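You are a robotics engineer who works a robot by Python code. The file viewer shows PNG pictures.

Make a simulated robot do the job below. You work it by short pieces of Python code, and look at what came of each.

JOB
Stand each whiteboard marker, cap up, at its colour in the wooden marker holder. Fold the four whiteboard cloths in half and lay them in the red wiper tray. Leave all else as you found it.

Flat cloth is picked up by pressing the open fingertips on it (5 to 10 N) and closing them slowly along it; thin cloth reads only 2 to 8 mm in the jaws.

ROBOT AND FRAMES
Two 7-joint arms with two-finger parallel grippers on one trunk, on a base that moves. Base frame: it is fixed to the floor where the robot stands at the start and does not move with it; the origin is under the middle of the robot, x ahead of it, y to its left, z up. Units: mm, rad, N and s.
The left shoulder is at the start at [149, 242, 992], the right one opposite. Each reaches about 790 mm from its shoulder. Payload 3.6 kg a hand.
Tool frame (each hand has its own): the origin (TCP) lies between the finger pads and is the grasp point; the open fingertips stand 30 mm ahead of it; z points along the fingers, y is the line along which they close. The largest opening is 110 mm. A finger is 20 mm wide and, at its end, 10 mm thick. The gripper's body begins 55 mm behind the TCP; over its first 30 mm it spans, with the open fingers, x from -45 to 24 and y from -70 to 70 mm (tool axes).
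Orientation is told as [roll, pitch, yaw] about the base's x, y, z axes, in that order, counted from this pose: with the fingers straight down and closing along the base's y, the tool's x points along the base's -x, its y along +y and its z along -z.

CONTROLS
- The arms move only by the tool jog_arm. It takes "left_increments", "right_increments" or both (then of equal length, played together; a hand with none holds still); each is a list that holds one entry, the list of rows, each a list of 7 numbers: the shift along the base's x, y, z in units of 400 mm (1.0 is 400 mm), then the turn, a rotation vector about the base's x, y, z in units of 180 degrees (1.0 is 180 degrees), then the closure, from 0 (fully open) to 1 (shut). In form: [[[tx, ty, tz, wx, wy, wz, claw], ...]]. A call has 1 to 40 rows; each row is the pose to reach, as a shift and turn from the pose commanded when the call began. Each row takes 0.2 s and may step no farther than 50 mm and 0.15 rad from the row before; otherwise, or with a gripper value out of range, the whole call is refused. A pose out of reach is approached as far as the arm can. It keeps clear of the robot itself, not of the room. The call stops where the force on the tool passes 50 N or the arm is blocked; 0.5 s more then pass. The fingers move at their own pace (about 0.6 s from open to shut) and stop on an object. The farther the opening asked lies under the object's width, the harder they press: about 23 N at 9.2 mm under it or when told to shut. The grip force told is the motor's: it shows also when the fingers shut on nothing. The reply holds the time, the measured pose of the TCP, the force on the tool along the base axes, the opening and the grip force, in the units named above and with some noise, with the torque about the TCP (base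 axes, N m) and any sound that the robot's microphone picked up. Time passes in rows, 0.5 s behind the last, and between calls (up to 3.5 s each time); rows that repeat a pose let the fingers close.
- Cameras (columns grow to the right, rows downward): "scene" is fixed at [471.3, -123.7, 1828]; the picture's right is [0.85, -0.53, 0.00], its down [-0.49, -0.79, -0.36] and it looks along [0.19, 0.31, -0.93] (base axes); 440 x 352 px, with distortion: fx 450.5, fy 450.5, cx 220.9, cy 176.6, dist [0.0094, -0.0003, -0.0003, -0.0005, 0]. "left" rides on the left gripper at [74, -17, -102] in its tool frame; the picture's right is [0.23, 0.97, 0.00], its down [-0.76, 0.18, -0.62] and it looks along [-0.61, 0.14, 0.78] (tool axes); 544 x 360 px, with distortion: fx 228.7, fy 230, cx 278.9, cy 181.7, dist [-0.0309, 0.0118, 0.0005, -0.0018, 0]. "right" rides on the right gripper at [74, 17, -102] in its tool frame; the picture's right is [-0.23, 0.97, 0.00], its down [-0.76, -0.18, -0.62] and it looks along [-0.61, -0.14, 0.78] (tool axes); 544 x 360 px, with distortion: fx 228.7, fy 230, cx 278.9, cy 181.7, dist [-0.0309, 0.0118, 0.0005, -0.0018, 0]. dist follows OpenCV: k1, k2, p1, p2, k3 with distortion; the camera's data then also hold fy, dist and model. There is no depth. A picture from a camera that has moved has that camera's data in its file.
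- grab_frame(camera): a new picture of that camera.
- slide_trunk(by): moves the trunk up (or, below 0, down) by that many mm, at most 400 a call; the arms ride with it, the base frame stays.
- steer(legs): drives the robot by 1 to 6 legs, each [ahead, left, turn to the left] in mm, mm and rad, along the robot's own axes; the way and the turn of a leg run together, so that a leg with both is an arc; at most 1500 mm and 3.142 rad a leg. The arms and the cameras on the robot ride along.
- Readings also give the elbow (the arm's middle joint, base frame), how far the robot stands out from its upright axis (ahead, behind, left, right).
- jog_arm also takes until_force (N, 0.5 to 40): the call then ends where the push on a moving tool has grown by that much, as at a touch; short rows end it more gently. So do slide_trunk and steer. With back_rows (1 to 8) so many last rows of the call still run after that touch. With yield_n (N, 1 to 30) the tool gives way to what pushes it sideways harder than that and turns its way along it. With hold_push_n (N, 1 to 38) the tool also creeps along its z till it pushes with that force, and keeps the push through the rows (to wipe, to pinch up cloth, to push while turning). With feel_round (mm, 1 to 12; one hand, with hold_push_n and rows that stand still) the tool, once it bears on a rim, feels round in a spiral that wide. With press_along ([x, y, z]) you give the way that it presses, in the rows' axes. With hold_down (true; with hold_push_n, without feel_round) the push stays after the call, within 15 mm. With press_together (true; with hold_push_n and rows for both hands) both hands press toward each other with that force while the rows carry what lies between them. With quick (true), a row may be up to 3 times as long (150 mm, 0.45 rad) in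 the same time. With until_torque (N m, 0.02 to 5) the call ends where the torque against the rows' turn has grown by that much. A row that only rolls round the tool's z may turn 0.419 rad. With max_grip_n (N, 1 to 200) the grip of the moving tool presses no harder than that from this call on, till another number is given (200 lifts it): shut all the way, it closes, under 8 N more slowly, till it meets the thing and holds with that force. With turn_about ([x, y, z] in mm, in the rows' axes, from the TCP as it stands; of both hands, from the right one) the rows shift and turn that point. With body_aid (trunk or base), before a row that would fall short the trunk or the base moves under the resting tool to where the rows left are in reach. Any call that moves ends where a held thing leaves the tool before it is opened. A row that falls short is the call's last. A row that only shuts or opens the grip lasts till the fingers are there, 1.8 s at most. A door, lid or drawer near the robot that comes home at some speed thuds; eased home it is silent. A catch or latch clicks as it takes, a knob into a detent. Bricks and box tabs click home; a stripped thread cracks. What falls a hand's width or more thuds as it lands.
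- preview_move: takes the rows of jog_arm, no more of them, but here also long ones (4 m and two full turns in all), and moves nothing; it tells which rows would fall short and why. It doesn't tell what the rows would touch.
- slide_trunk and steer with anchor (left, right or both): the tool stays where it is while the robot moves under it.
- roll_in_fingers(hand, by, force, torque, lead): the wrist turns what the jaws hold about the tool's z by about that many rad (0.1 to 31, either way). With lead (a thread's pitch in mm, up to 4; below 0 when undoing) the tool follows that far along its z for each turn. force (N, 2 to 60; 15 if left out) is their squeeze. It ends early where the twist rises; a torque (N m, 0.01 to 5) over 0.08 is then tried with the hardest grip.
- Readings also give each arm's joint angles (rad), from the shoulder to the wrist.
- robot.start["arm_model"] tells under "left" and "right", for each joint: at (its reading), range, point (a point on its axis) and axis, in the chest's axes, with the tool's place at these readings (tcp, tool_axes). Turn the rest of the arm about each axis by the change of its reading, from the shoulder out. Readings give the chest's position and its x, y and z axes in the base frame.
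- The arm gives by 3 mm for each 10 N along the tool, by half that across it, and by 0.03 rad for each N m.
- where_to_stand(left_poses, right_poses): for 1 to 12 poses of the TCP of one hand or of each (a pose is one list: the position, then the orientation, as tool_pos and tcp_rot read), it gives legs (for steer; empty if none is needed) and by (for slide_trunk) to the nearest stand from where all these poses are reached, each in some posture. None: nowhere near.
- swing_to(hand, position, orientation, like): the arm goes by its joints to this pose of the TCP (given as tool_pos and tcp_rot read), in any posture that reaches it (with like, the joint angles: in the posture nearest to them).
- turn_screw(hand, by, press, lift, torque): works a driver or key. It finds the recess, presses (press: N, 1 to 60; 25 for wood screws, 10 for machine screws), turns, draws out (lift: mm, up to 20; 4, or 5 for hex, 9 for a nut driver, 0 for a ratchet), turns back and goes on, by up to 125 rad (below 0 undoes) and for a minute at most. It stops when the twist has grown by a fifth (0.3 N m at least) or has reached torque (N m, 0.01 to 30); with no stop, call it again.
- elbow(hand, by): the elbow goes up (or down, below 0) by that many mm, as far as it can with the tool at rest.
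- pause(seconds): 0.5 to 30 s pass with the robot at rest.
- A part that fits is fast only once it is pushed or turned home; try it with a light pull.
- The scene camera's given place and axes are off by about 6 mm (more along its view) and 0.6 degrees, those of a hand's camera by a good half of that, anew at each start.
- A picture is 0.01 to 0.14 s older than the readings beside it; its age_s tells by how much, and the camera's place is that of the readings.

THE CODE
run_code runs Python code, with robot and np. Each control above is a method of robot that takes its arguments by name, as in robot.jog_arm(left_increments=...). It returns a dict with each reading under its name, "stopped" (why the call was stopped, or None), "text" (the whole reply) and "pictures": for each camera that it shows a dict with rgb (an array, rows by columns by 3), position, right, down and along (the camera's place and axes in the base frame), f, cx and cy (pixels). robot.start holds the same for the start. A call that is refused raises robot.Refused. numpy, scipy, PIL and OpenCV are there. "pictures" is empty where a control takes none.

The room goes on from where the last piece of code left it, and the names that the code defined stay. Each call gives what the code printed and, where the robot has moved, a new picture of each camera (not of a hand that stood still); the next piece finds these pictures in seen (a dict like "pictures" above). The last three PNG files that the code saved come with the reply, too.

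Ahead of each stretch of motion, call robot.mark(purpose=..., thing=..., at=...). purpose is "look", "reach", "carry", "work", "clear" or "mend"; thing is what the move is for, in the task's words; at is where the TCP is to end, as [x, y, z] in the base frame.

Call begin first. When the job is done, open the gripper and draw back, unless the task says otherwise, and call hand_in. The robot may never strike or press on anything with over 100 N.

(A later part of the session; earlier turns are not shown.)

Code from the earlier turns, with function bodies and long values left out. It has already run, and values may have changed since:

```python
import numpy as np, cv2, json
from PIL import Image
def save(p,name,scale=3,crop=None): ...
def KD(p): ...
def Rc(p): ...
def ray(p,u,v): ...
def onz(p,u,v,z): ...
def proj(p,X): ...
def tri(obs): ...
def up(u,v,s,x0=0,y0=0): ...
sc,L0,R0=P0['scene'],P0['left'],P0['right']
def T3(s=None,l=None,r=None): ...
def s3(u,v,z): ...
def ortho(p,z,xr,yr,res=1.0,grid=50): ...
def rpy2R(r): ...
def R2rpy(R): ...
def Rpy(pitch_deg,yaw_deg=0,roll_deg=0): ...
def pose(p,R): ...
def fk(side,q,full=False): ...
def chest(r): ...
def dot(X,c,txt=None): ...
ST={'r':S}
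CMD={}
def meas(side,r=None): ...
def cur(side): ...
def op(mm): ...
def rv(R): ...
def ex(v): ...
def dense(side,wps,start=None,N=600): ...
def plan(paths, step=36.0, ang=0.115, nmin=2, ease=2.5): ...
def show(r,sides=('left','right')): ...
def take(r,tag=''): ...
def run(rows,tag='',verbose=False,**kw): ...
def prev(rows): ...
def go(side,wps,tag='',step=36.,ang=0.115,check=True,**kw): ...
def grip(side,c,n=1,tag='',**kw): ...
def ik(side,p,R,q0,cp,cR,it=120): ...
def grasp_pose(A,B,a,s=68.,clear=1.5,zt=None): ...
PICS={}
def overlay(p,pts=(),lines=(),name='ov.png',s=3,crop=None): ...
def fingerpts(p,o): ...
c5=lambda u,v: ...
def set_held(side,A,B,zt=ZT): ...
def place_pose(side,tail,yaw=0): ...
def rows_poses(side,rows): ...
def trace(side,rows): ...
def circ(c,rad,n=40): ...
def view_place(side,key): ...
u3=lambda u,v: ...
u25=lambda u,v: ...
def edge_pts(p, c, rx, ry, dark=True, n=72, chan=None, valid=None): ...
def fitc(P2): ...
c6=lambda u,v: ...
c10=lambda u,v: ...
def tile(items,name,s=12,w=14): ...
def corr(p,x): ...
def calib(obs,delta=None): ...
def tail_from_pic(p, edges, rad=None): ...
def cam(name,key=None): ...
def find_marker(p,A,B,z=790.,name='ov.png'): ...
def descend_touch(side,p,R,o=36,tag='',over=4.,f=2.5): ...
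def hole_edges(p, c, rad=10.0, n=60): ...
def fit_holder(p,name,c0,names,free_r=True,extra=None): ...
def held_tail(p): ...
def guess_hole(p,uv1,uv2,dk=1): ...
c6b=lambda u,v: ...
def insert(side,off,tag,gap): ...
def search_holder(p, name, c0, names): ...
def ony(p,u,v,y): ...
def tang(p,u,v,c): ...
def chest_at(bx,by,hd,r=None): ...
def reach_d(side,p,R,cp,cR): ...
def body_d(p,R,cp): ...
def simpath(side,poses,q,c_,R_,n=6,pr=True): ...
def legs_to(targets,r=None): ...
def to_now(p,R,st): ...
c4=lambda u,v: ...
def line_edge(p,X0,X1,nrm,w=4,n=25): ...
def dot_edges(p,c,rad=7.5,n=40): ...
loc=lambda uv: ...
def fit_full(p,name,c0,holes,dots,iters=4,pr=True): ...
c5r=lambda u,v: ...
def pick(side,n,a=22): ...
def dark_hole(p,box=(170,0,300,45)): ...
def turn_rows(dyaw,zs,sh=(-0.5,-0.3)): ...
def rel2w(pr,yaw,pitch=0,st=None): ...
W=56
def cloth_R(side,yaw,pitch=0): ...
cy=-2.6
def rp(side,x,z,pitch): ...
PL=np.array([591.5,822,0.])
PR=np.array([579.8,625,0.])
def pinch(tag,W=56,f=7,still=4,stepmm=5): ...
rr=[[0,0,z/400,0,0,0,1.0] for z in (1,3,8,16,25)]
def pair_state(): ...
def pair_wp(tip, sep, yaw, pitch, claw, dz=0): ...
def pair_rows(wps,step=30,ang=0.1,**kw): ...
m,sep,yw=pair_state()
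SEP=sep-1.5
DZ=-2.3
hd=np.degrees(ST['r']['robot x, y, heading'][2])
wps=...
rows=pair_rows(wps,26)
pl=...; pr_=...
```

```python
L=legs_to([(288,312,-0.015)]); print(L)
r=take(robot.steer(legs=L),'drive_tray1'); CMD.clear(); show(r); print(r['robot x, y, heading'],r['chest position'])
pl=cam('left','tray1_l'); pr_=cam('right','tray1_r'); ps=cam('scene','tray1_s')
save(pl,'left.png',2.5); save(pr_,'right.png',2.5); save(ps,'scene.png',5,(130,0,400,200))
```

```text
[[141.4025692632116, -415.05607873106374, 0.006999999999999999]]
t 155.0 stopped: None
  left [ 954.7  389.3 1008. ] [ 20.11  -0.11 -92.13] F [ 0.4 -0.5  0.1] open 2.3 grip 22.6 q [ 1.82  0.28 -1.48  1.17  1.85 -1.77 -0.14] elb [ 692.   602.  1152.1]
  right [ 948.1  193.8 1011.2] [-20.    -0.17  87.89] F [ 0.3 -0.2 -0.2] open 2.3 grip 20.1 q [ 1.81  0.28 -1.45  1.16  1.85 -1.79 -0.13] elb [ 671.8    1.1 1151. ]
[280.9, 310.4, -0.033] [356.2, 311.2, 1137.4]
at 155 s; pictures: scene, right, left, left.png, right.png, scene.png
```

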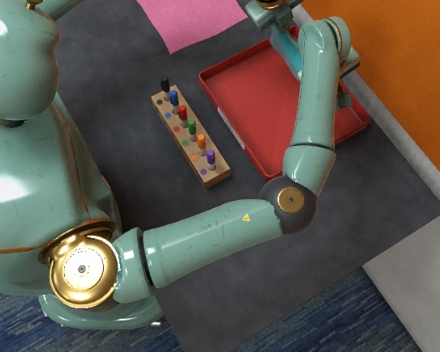

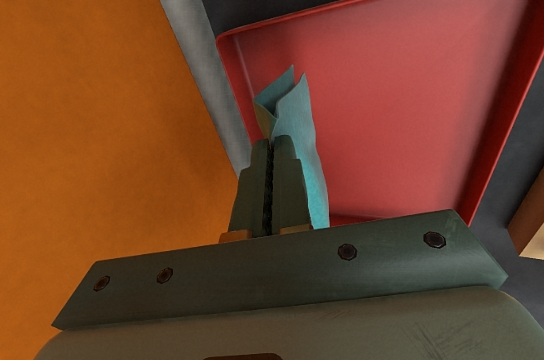

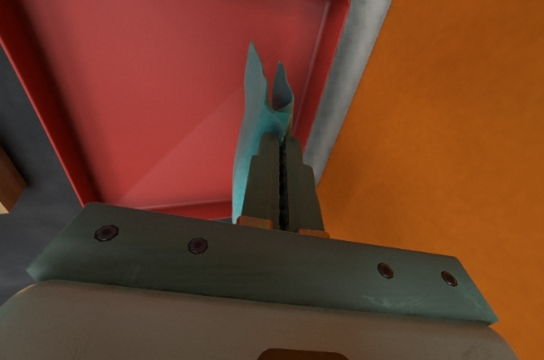

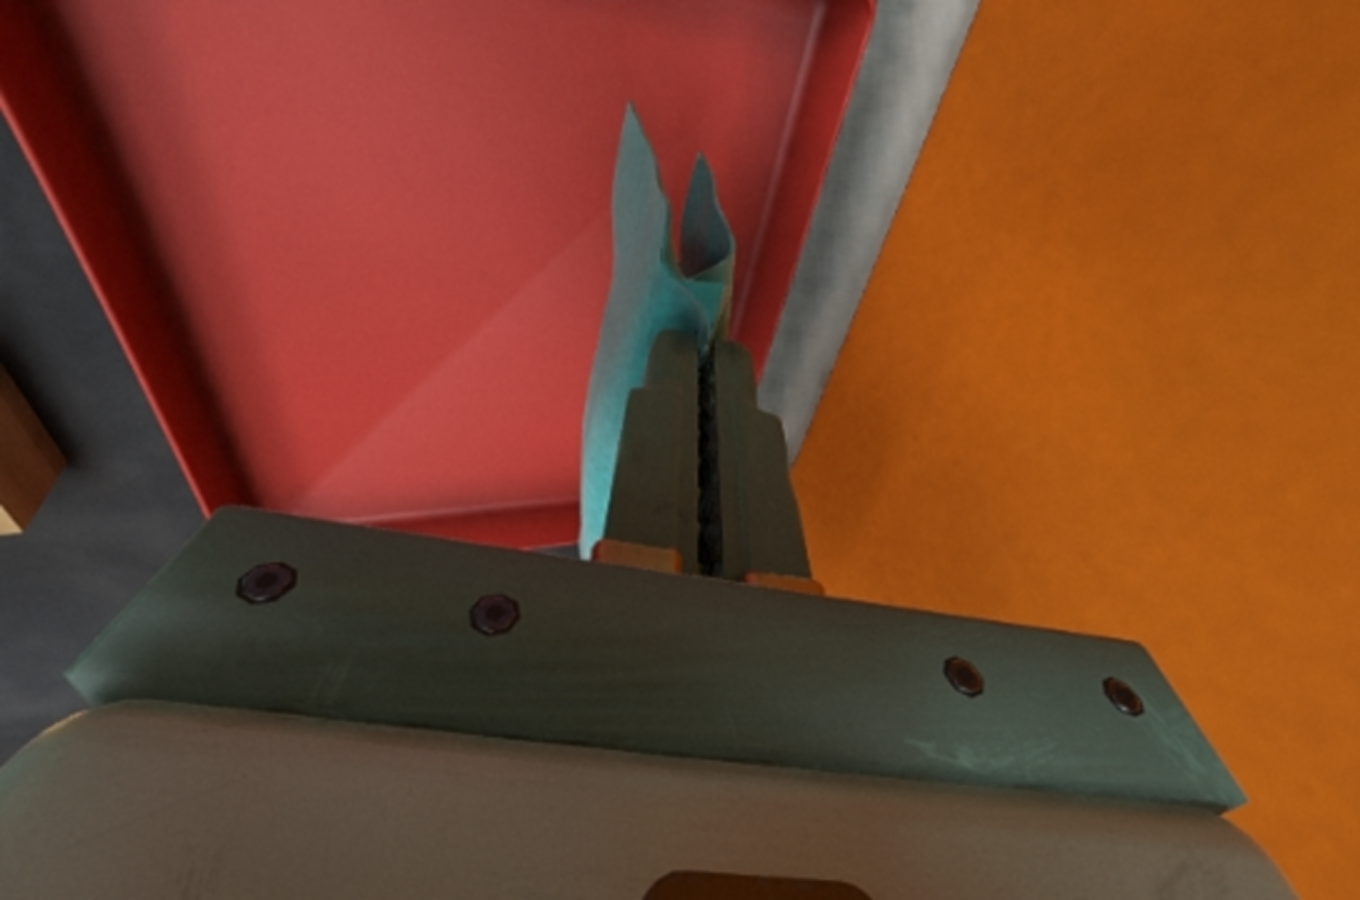

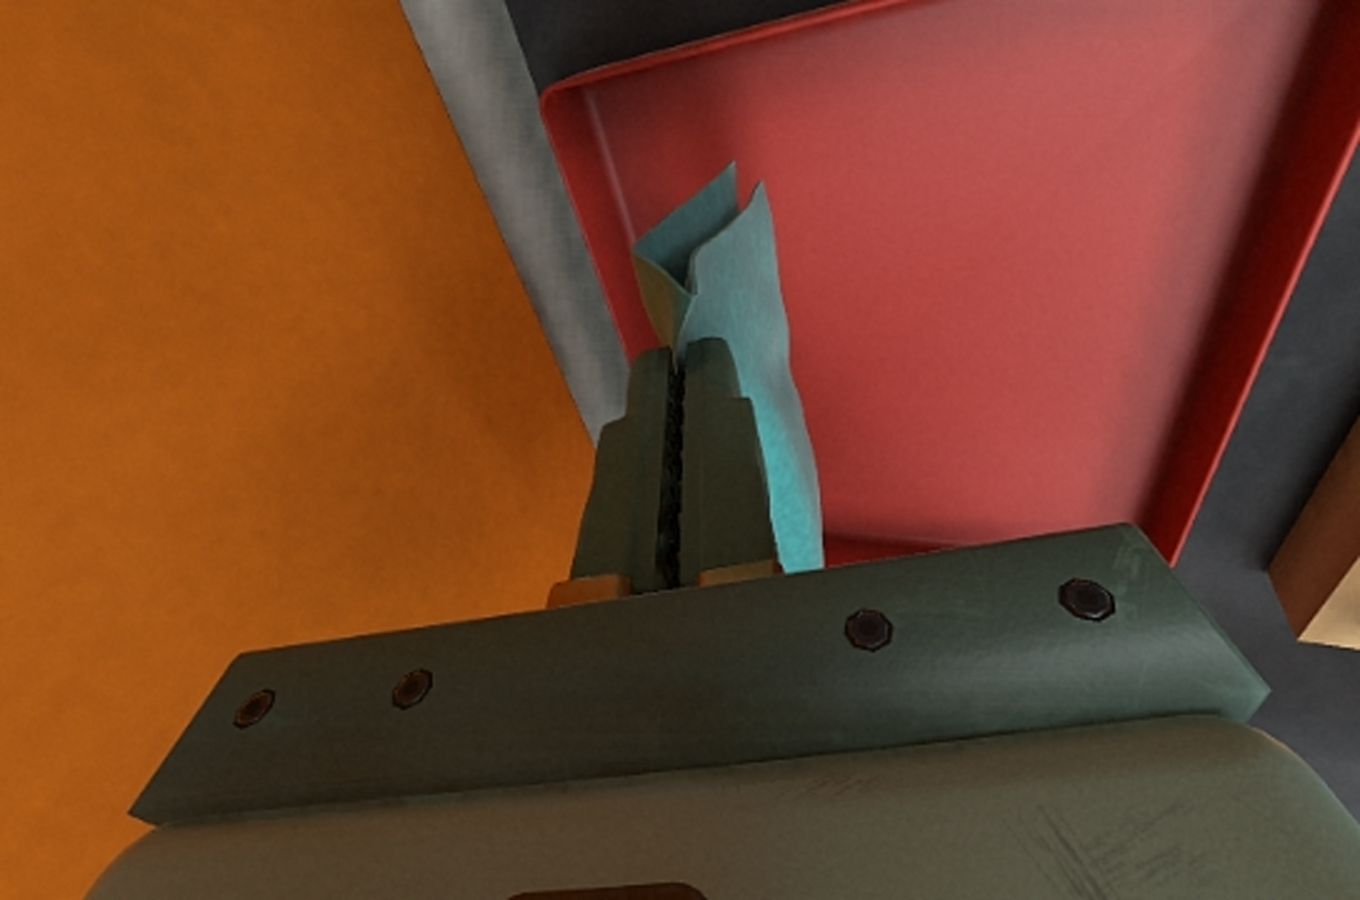

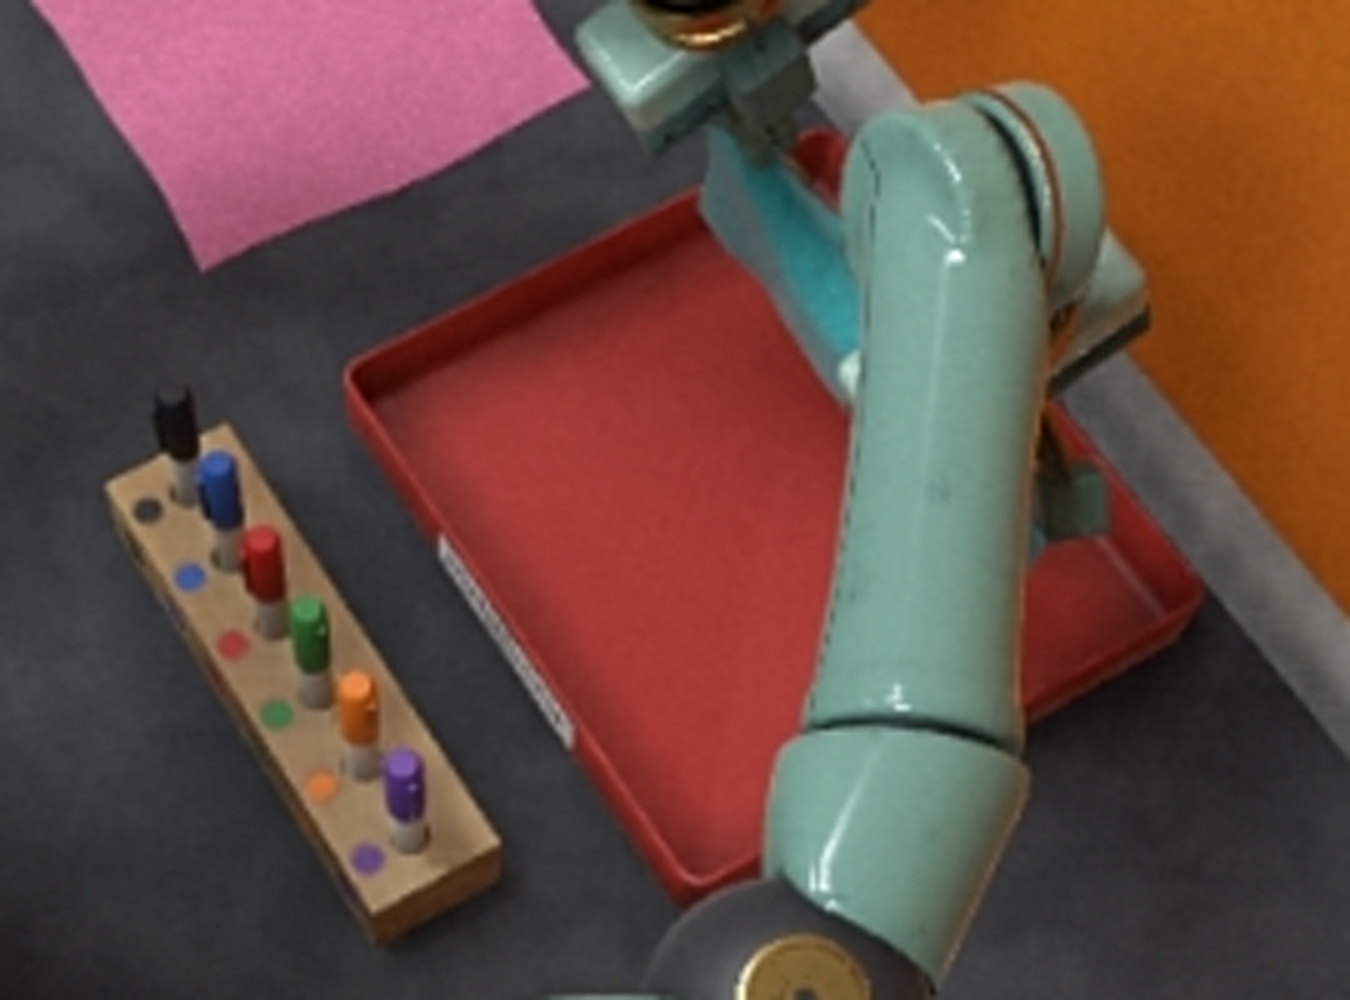

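```python
print('far right rim corner',tri([(pr_,*u25(546,92)),(sc,*u3(1111,357))]), tri([(pr_,*u25(546,92)),(PICS['trunk_up'],*u25(1274,414))]))
print('panel seam',tri([(PICS['hang_teal_r'],128,97),(PICS['hang_teal_l'],370,192)]))
for z in (826,831):
    print(z,'R: far rim',onz(pr_,*u25(580,235),z),'near rim',onz(pr_,*u25(1270,320),z),'side',onz(pr_,*u25(780,30),z),' L: far',onz(pl,*u25(820,185),z),'near',onz(pl,*u25(100,300),z))
print('floor far',onz(pr_,*u25(610,160),784),onz(pl,*u25(790,125),784),'floor near',onz(pr_,*u25(1210,270),784),onz(pl,*u25(150,250),784))
Image.fromarray(np.hstack([ortho(pl,784,(740,1130),(100,520),0.6),ortho(pr_,784,(740,1130),(100,520),0.6)])).save('o1.png')
```

```text
far right rim corner (array([1051.74,  131.69,  863.65]), array([2.29, 2.29])) (array([1080.46,  135.67,  820.22]), array([3.25, 3.25]))
panel seam (array([1149.5 ,  600.67,  833.87]), array([1.93, 1.93]))
826 R: far rim [1085.73  200.15  826.  ] near rim [776.3  277.59 826.  ] side [960.03 135.76 826.  ]  L: far [1086.73  399.23  826.  ] near [778.67 327.88 826.  ]
831 R: far rim [1082.17  198.69  831.  ] near rim [778.46 274.69 831.  ] side [958.79 135.48 831.  ]  L: far [1083.38  400.46  831.  ] near [781.05 330.44 831.  ]
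floor far [1077.24  174.57  784.  ] [1084.48  417.35  784.  ] floor near [786.93 273.76 784.  ] [784.15 330.94 784.  ]
at 155 s; pictures: o1.png
```

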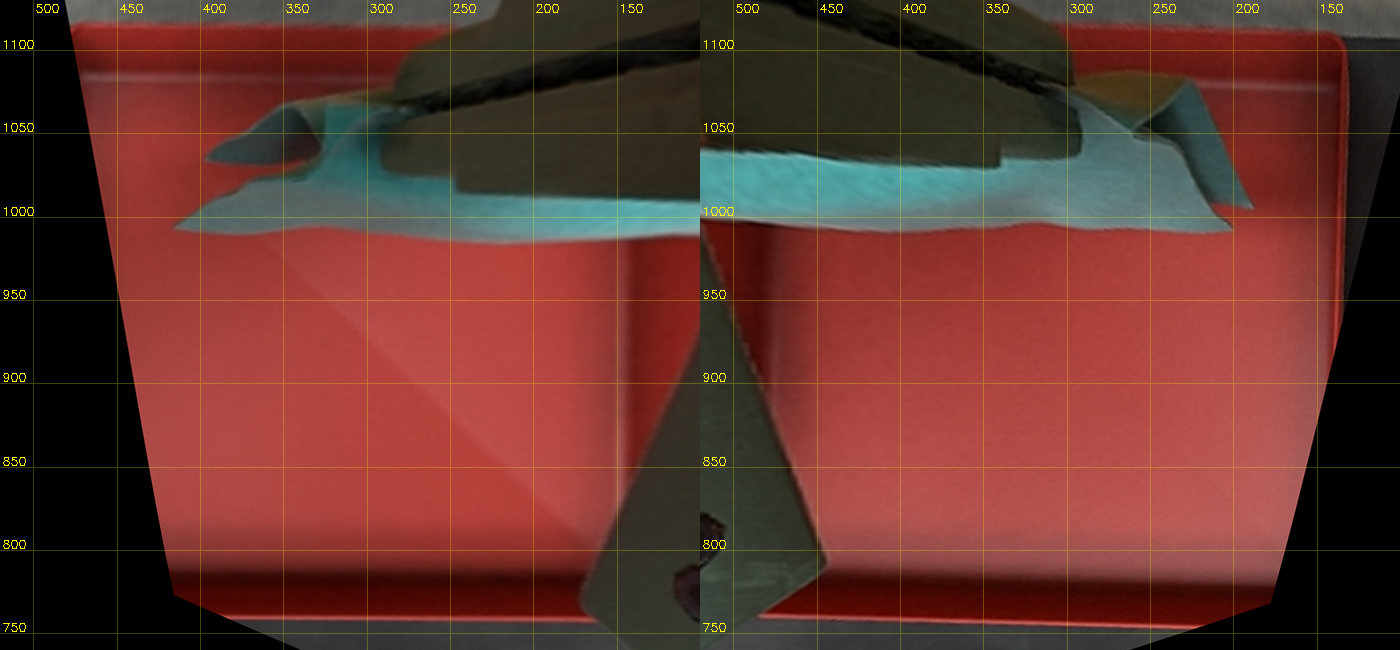

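```python
TY=310; TYAW=-0.8
def lay_rows(xs,zf,p0=-38,p1=-30,Lh=112,pre=None):
    # xs: fingertip x at the start of the laying line; zf: height of what the cloth lies on
    w=[pair_wp([xs-(30 if pre is None else pre),TY,zf+Lh+48],SEP,TYAW,p0+5,1.0,DZ),pair_wp([xs,TY,zf+Lh+14],SEP,TYAW,p0,1.0,DZ)]
    a=pair_rows(w,24,0.09)
    return a
def lay_down(xs,xe,zf,p0=-38,p1=-30,Lh=112,h1=16):
    w=[pair_wp([xs-24,TY,zf+Lh-6],SEP,TYAW,p0,1.0,DZ),pair_wp([(xs+xe)/2-6,TY,zf+(Lh+14+h1)/2],SEP,TYAW,(p0+p1)/2,1.0,DZ),pair_wp([xe,TY,zf+h1],SEP,TYAW,p1,1.0,DZ)]
    return pair_rows(w,13,0.08)
rows=lay_rows(1050,785)
if prev(rows):
    r=run(rows,'over_tray_teal'); print([l for l in r['text'].split('\n') if 'reach' in l])
    pl=cam('left','over_teal_l'); pr_=cam('right','over_teal_r')
    save(np.hstack([pl['rgb'][0:260,130:430],pr_['rgb'][0:260,130:430]]),'z1.png',2.7)
    rows=lay_down(1050,945,785); prev(rows)
```

```text
preview {'left': 7, 'right': 7} every row is in reach
t 158.5 stopped: None
  left [1033.3  407.7  934. ] [ 37.82   0.   -90.81] F [ 0.2 -0.5  0.1] open 2.3 grip 23.2 q [ 1.64  0.25 -1.5   1.    1.3  -1.28 -0.31] elb [ 692.   592.  1097.1]
  right [1029.9  213.9  936.1] [-38.22   0.11  89.09] F [ 0.6 -0.4 -0.1] open 2.3 grip 19.7 q [ 1.64  0.13 -1.49  0.89  1.29 -1.27 -0.35] elb [ 677.    46.9 1097. ]
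[]
preview {'left': 14, 'right': 14} every row is in reach
at 159 s; pictures: scene, right, left, z1.png
```

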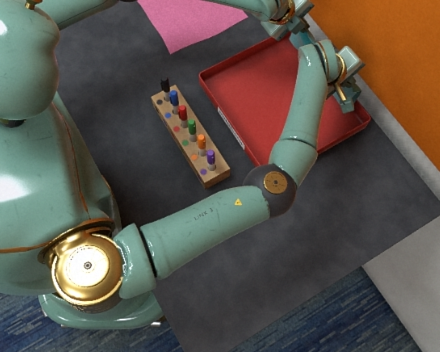

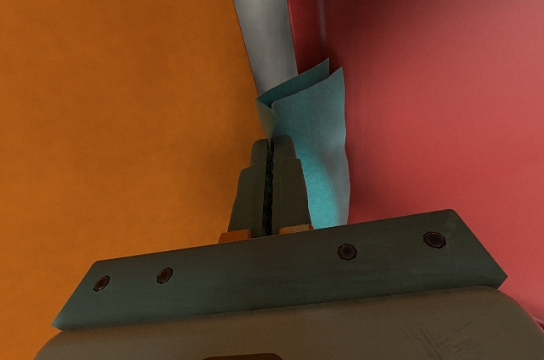

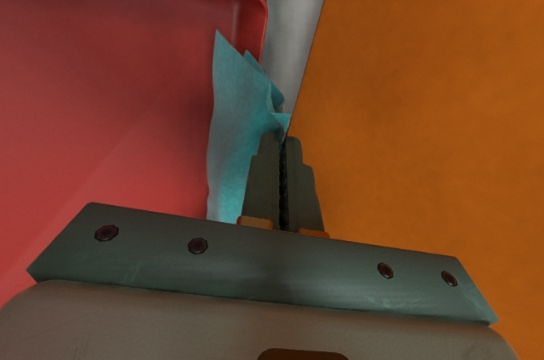

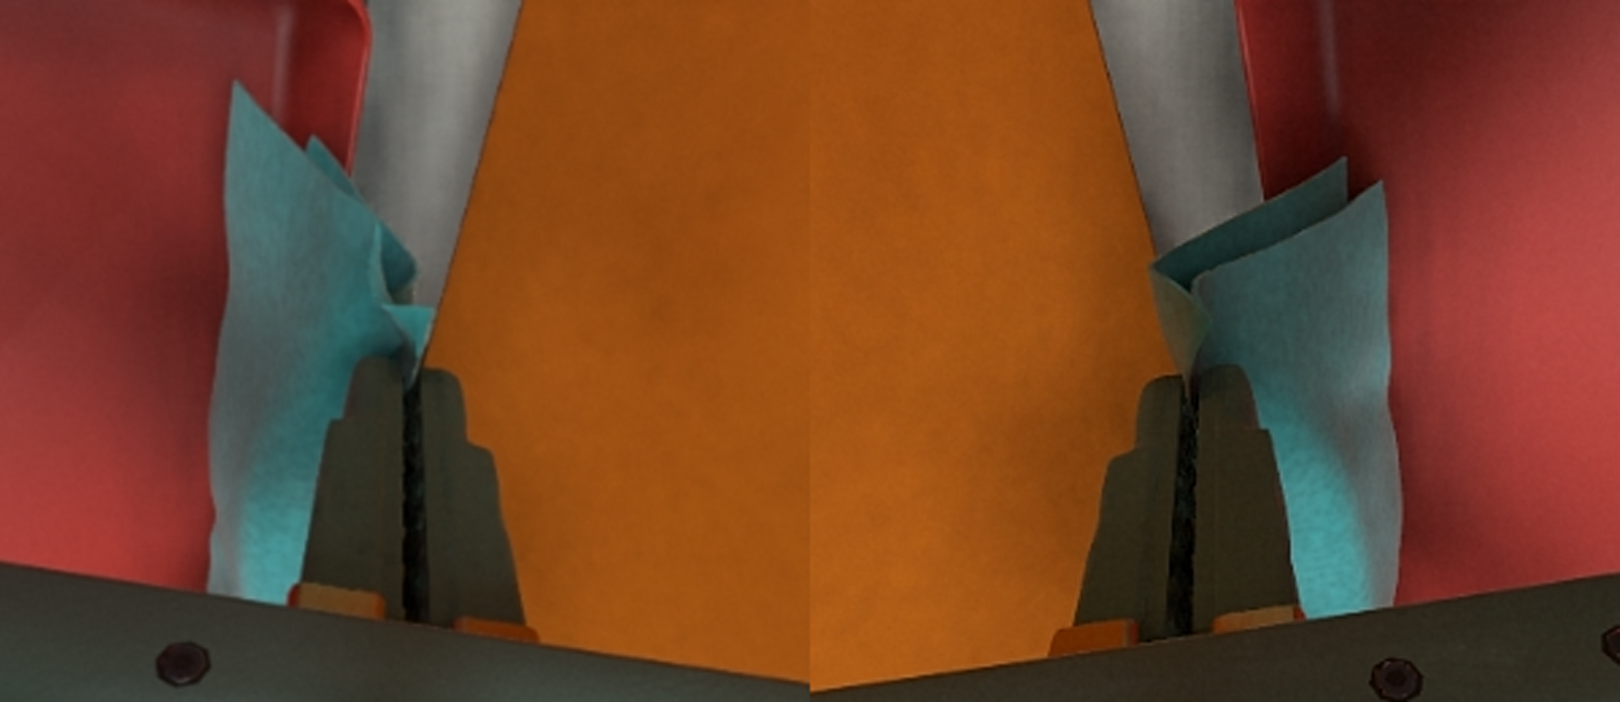

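```python
r=run(rows,'lay_teal'); print([l for l in r['text'].split('\n') if 'reach' in l])
pl=cam('left','laid_teal_l'); pr_=cam('right','laid_teal_r')
save(np.hstack([pl['rgb'][0:260,170:470],pr_['rgb'][0:260,80:380]]),'z1.png',2.7)
```

```text
t 162.1 stopped: None
  left [931.  408.4 826.3] [ 30.19   0.11 -90.81] F [ 0.3 -0.6  0.5] open 2.3 grip 22.5 q [ 1.49  0.41 -1.61  1.41  1.23 -1.36  0.01] elb [ 672.   640.7 1051. ]
  right [928.4 213.9 828.4] [-29.97  -0.23  89.27] F [ 0.3 -0.1  0.3] open 2.3 grip 19.7 q [ 1.48  0.32 -1.59  1.33  1.23 -1.36 -0.02] elb [ 657.8  -10.2 1048.1]
[]
at 162 s; pictures: scene, right, left, z1.png
```

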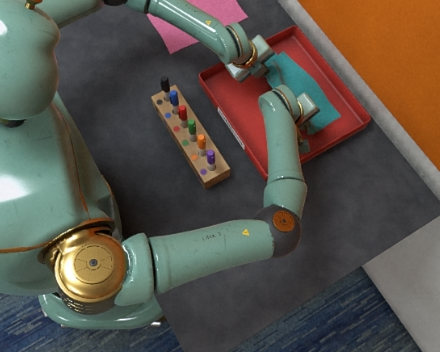

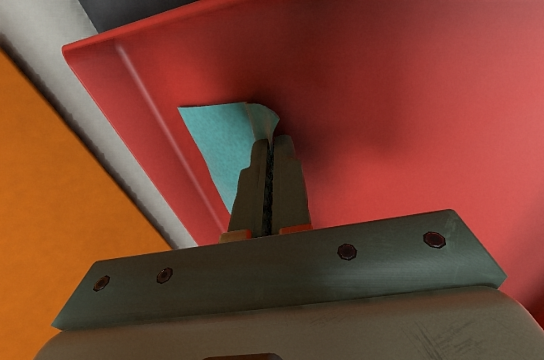

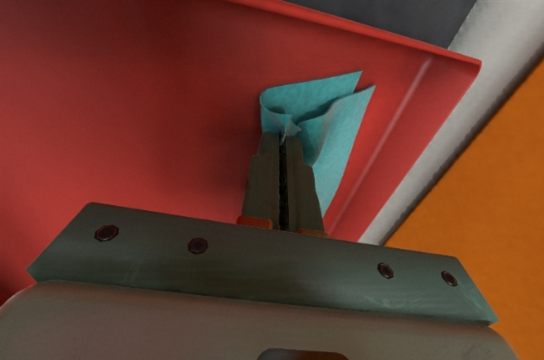

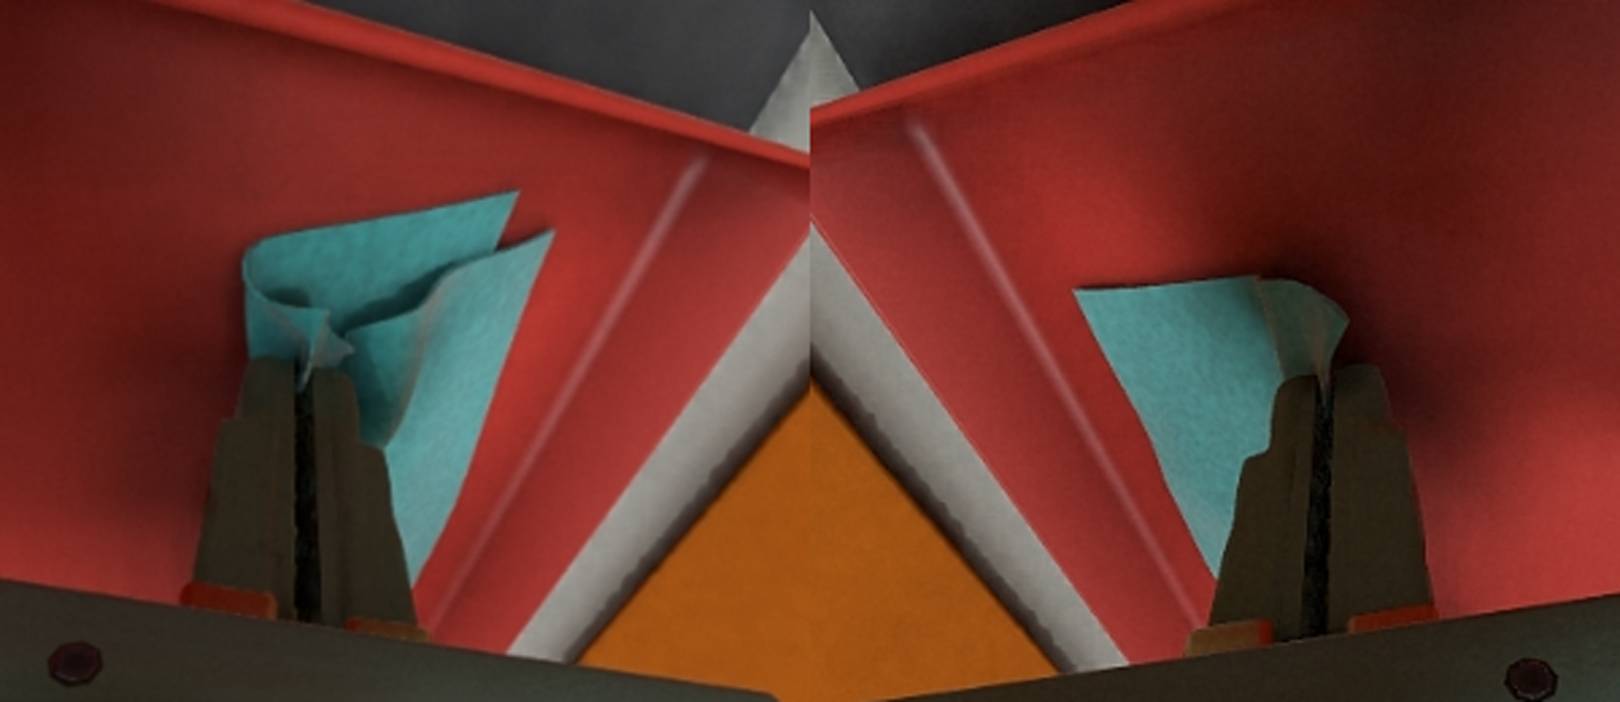

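```python
ps=cam('scene')
Image.fromarray(np.hstack([ortho(pl,787,(880,1100),(300,480),0.33,20),ortho(pr_,787,(880,1100),(140,320),0.33,20)])).save('o1.png')
Image.fromarray(ortho(ps,787,(760,1110),(120,500),0.4)).save('o2.png')
```

```text
at 162 s; pictures: o1.png, o2.png
```

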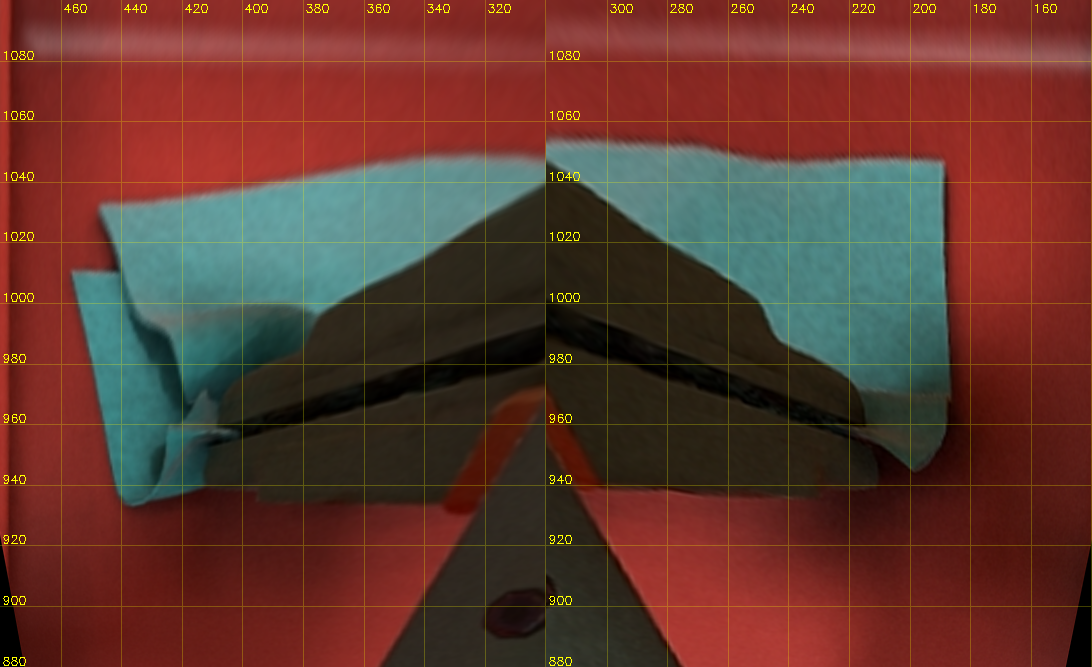

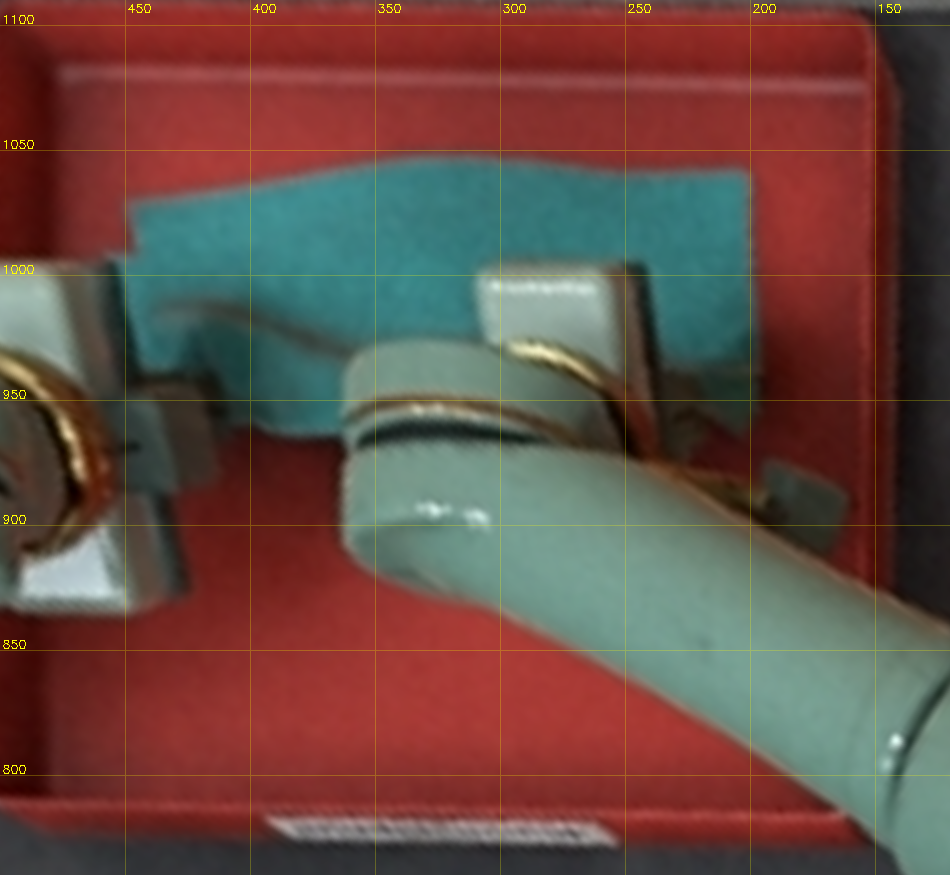

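```python
rows=pair_rows([pair_wp([910,TY,785+16],SEP,TYAW,-30,1.0,DZ)],12,0.08)
if prev(rows):
    r=run(rows,'drag_teal')
    pl=cam('left'); pr_=cam('right')
    Image.fromarray(np.hstack([ortho(pl,787,(860,1080),(300,480),0.33,20),ortho(pr_,787,(860,1080),(140,320),0.33,20)])).save('o1.png')
    save(np.hstack([pl['rgb'][0:260,170:470],pr_['rgb'][0:260,80:380]]),'z1.png',2.7)
```

```text
preview {'left': 5, 'right': 5} every row is in reach
t 164.2 stopped: None
  left [896.6 407.8 826.7] [ 30.19   0.11 -90.81] F [ 0.  -0.6  0.1] open 2.3 grip 22.8 q [ 1.48  0.47 -1.62  1.58  1.2  -1.44  0.14] elb [ 665.9  658.  1048.9]
  right [893.3 213.6 828.3] [-29.97  -0.11  89.27] F [ 0.5 -0.5 -0.1] open 2.3 grip 19.9 q [ 1.48  0.38 -1.61  1.52  1.22 -1.45  0.11] elb [ 651.   -28.9 1045.9]
at 164 s; pictures: scene, right, left, o1.png, z1.png
```

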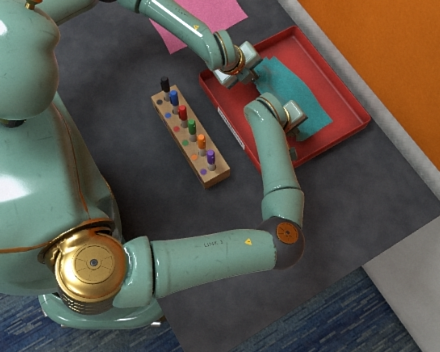

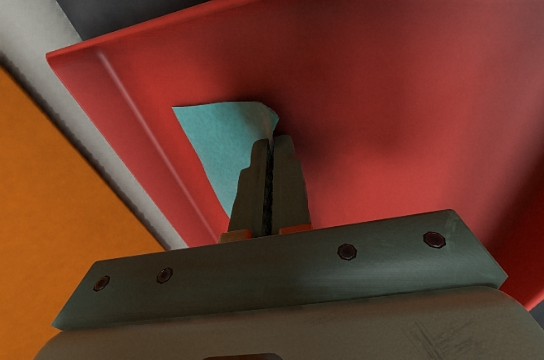

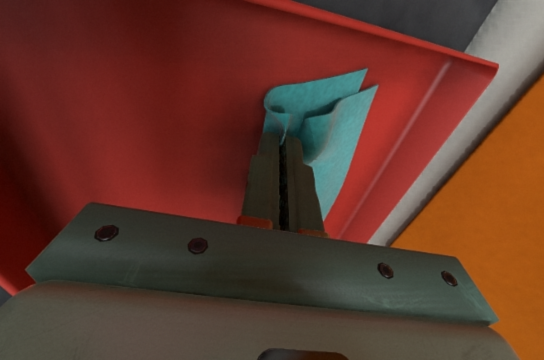

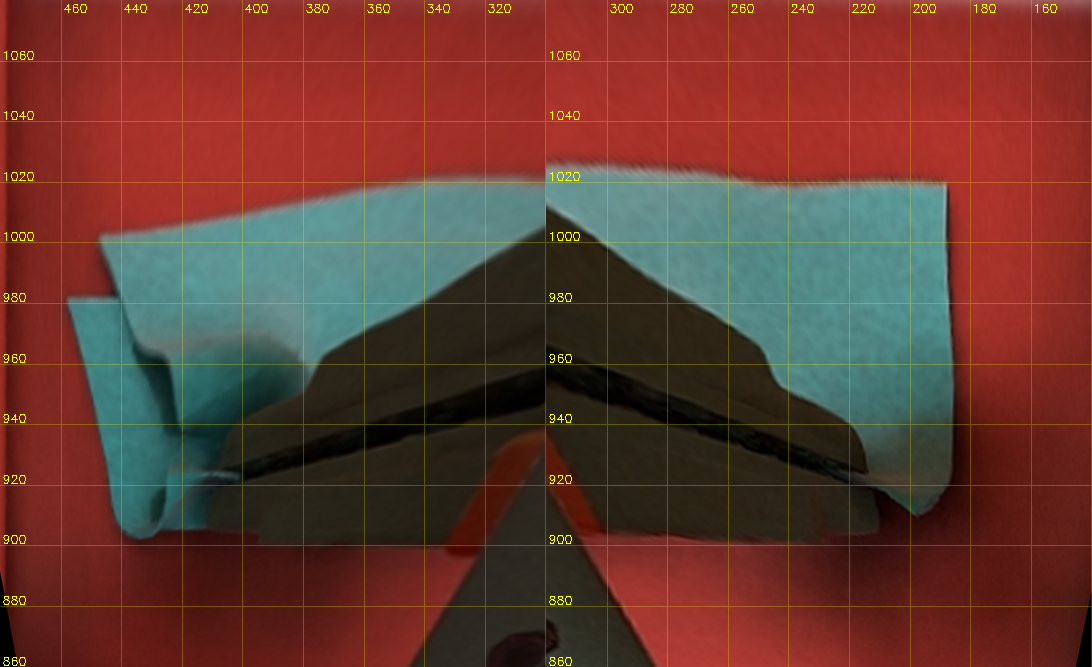

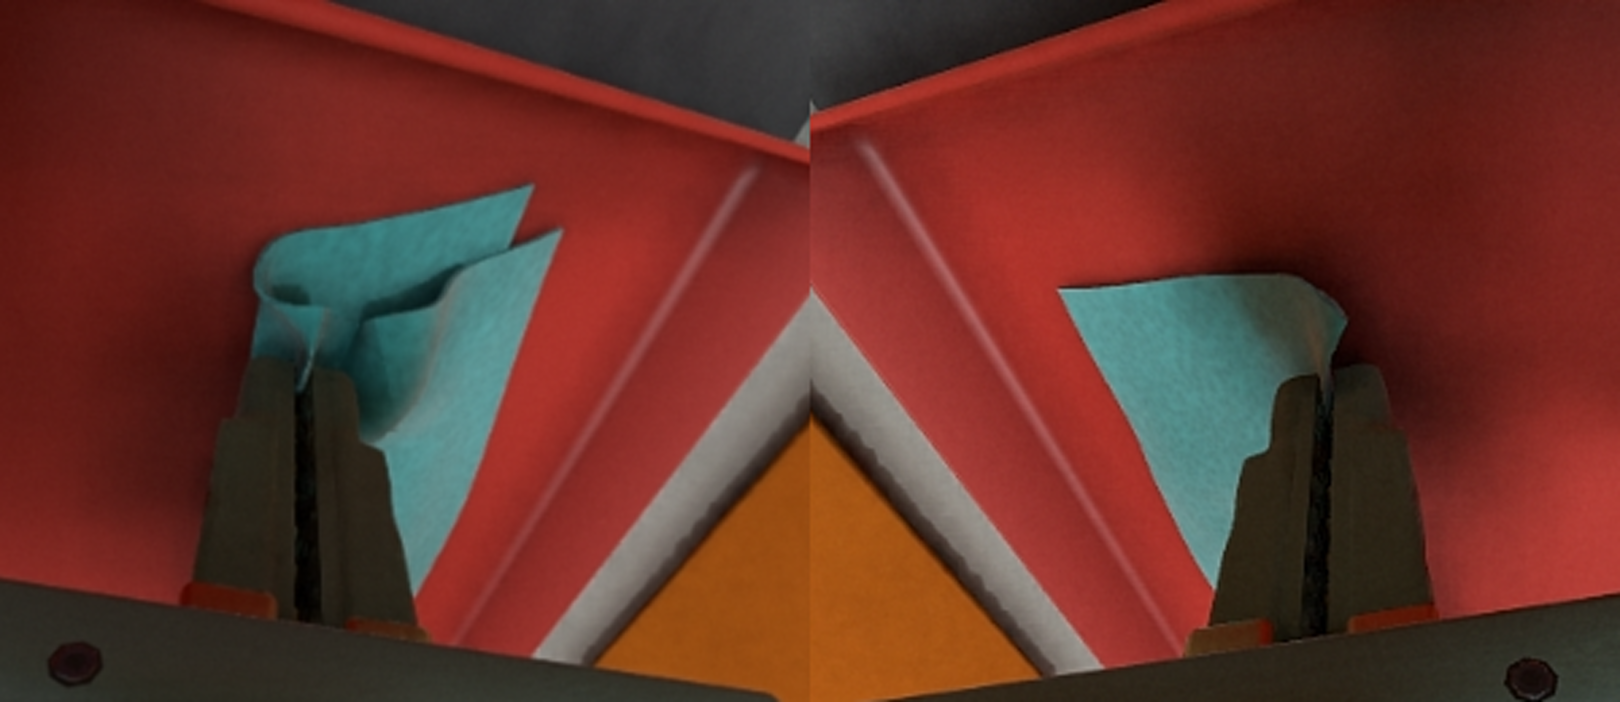

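```python
robot.mark(purpose='clear',thing='teal whiteboard cloth',at=[850,310,930])
def release_rows(pitch,o=30):
    z=cloth_R('left',TYAW,pitch)[:,2]; out=[]
    for w,b,upz in [(12,0,0),(22,0,1),(o,2,3),(o,10,5),(o,24,8),(o+8,42,14),(o+18,58,26),(W,68,40)]:
        d=-z*b+[0,0,upz]; out.append([*(float(x) for x in d/400),0,0,0,op(w)])
    return {'left':out,'right':out}
rows=release_rows(-30)
r=run(rows,'rel_teal')
pl=cam('left','rel_teal_l'); pr_=cam('right','rel_teal_r'); ps=cam('scene')
Image.fromarray(np.hstack([ortho(pl,789,(860,1080),(240,480),0.4,20),ortho(pr_,789,(860,1080),(140,380),0.4,20)])).save('o1.png')
save(np.hstack([pl['rgb'][0:260,170:470],pr_['rgb'][0:260,80:380]]),'z1.png',2.7)
Image.fromarray(ortho(ps,789,(760,1110),(120,500),0.4)).save('o2.png')
```

```text
t 171.1 stopped: None
  left [862.2 408.4 925.8] [ 30.14  -0.11 -90.81] F [ 0.5 -0.3  0.3] open 55.9 grip 0.0 q [ 1.67  0.55 -1.59  1.84  1.47 -1.67  0.3 ] elb [ 667.1  682.2 1107.1]
  right [858.8 213.9 927. ] [-30.02  -0.23  88.98] F [ 0.4 -0.3  0. ] open 55.9 grip 0.1 q [ 1.66  0.46 -1.57  1.77  1.47 -1.69  0.29] elb [ 654.1  -51.9 1102.9]
at 171 s; pictures: scene, right, left, o1.png, z1.png, o2.png
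```

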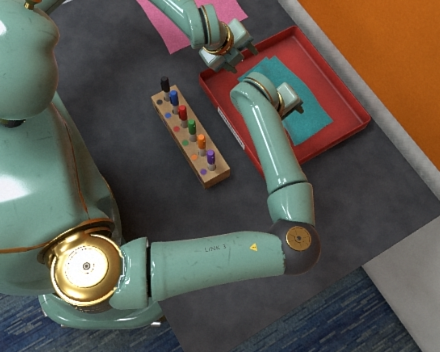

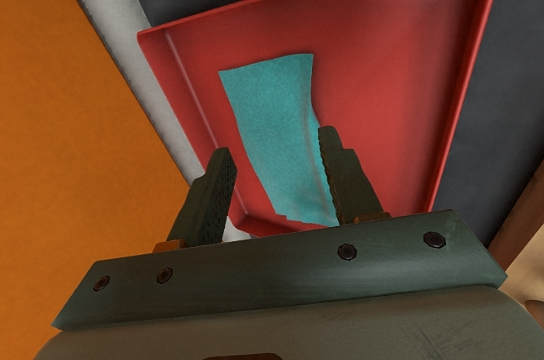

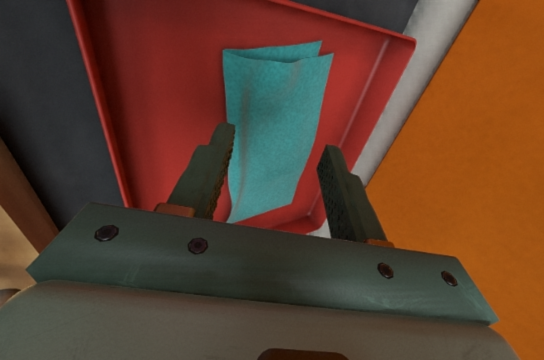

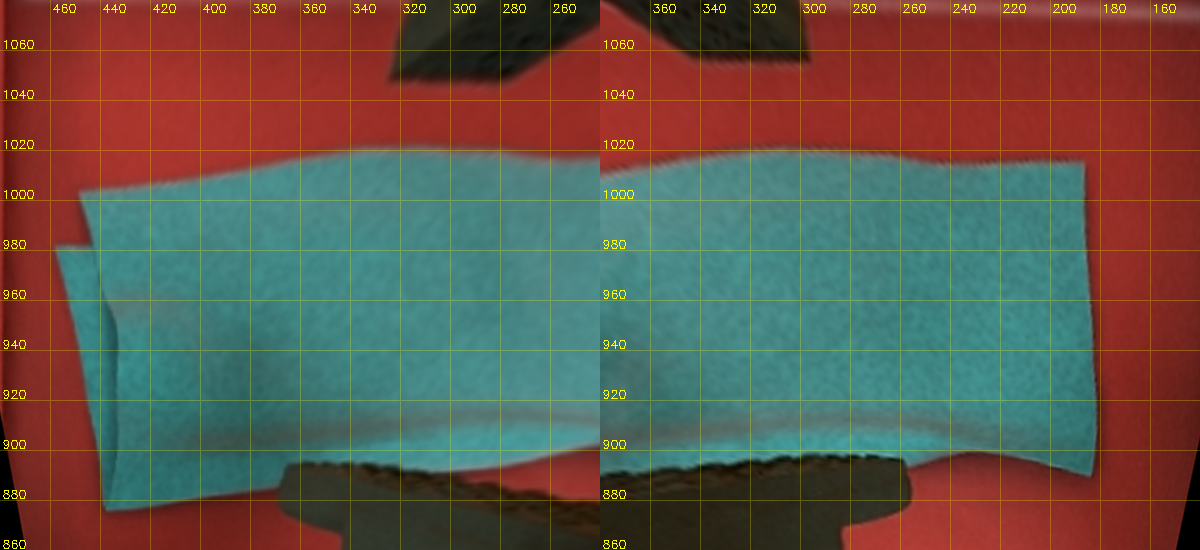

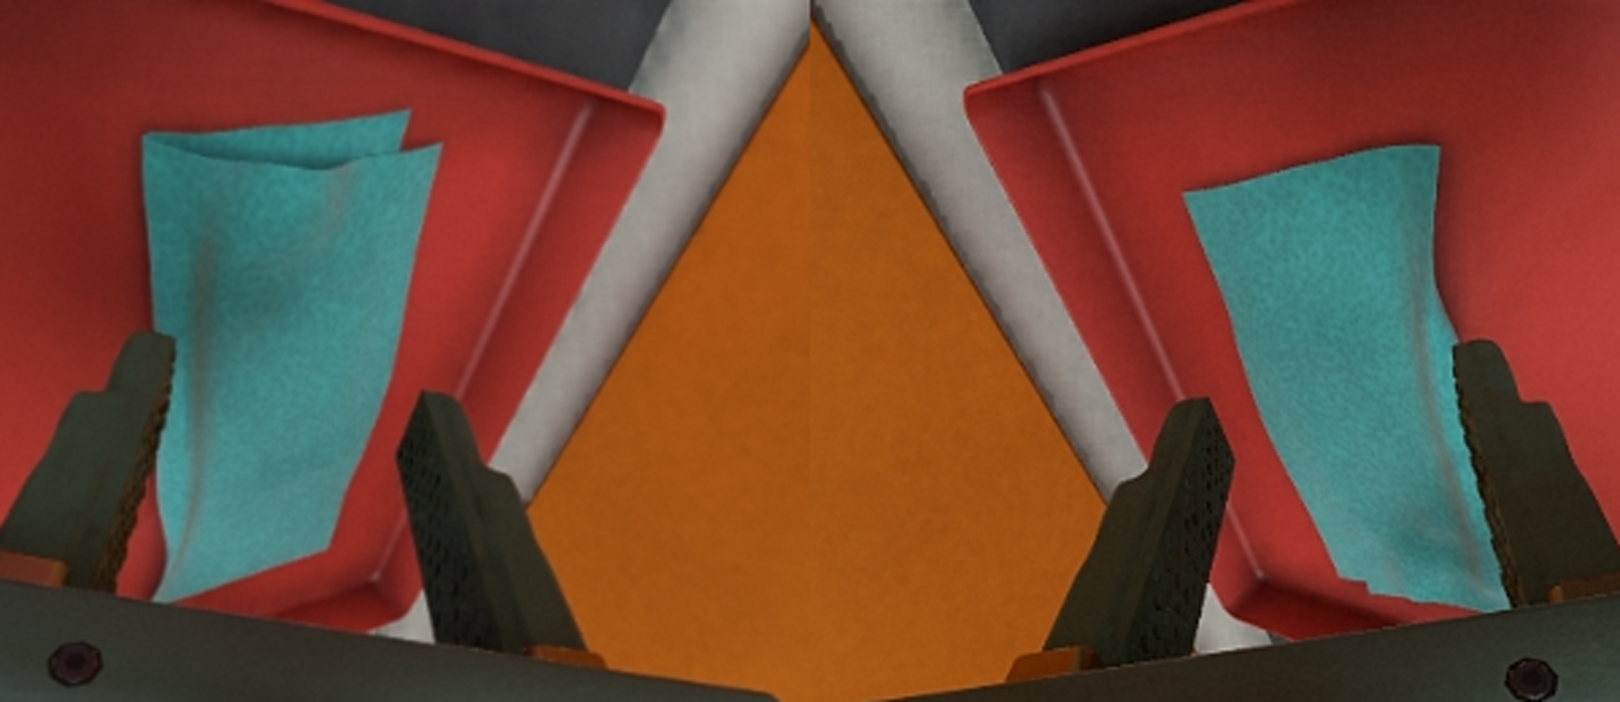

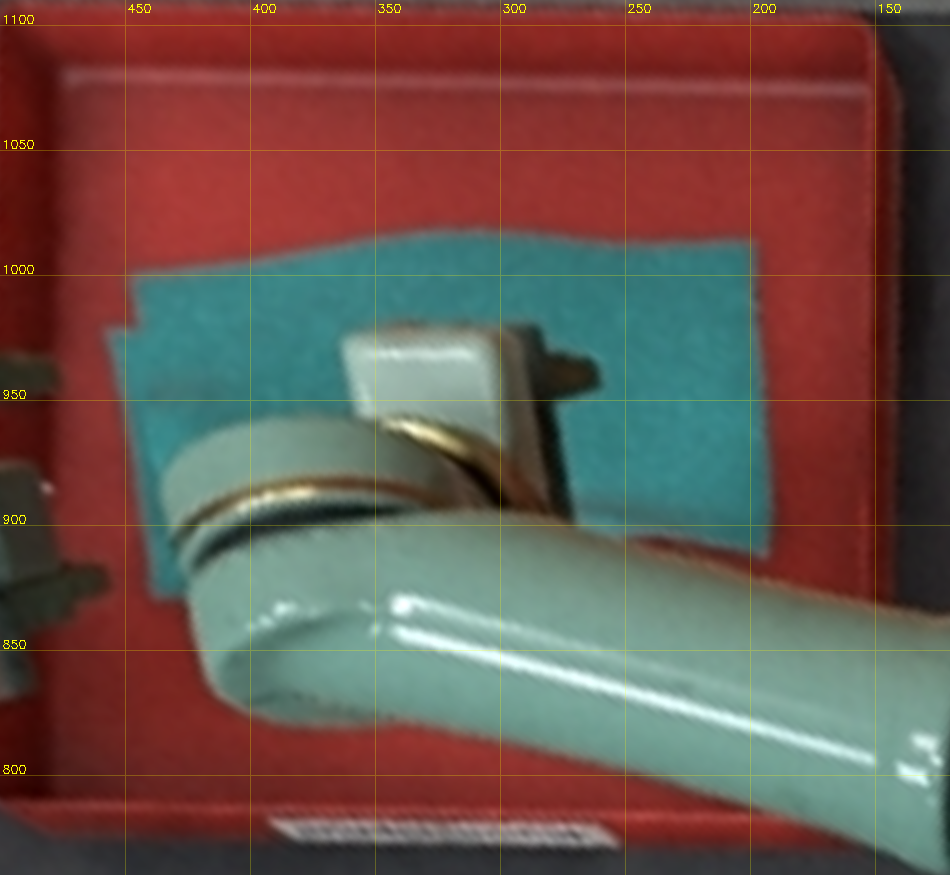

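```python
def cam_avg(name,n=6):
    ps_=[cam(name) for _ in range(n)]; p=dict(ps_[0]); p['rgb']=np.mean([np.asarray(x['rgb'],float) for x in ps_],0); return p
pa=cam_avg('right'); save(np.clip(pa['rgb']*1.5,0,255),'z1.png',10,(200,35,335,125))
pb=PICS['laid_teal_r']; save(np.clip(np.asarray(pb['rgb'],float)*1.6,0,255),'z2.png',10,(165,85,300,165))
pa=cam_avg('left'); save(np.clip(pa['rgb']*1.5,0,255),'z3.png',6,(205,25,350,235))
```

```text
at 171 s; pictures: z1.png, z2.png, z3.png
```

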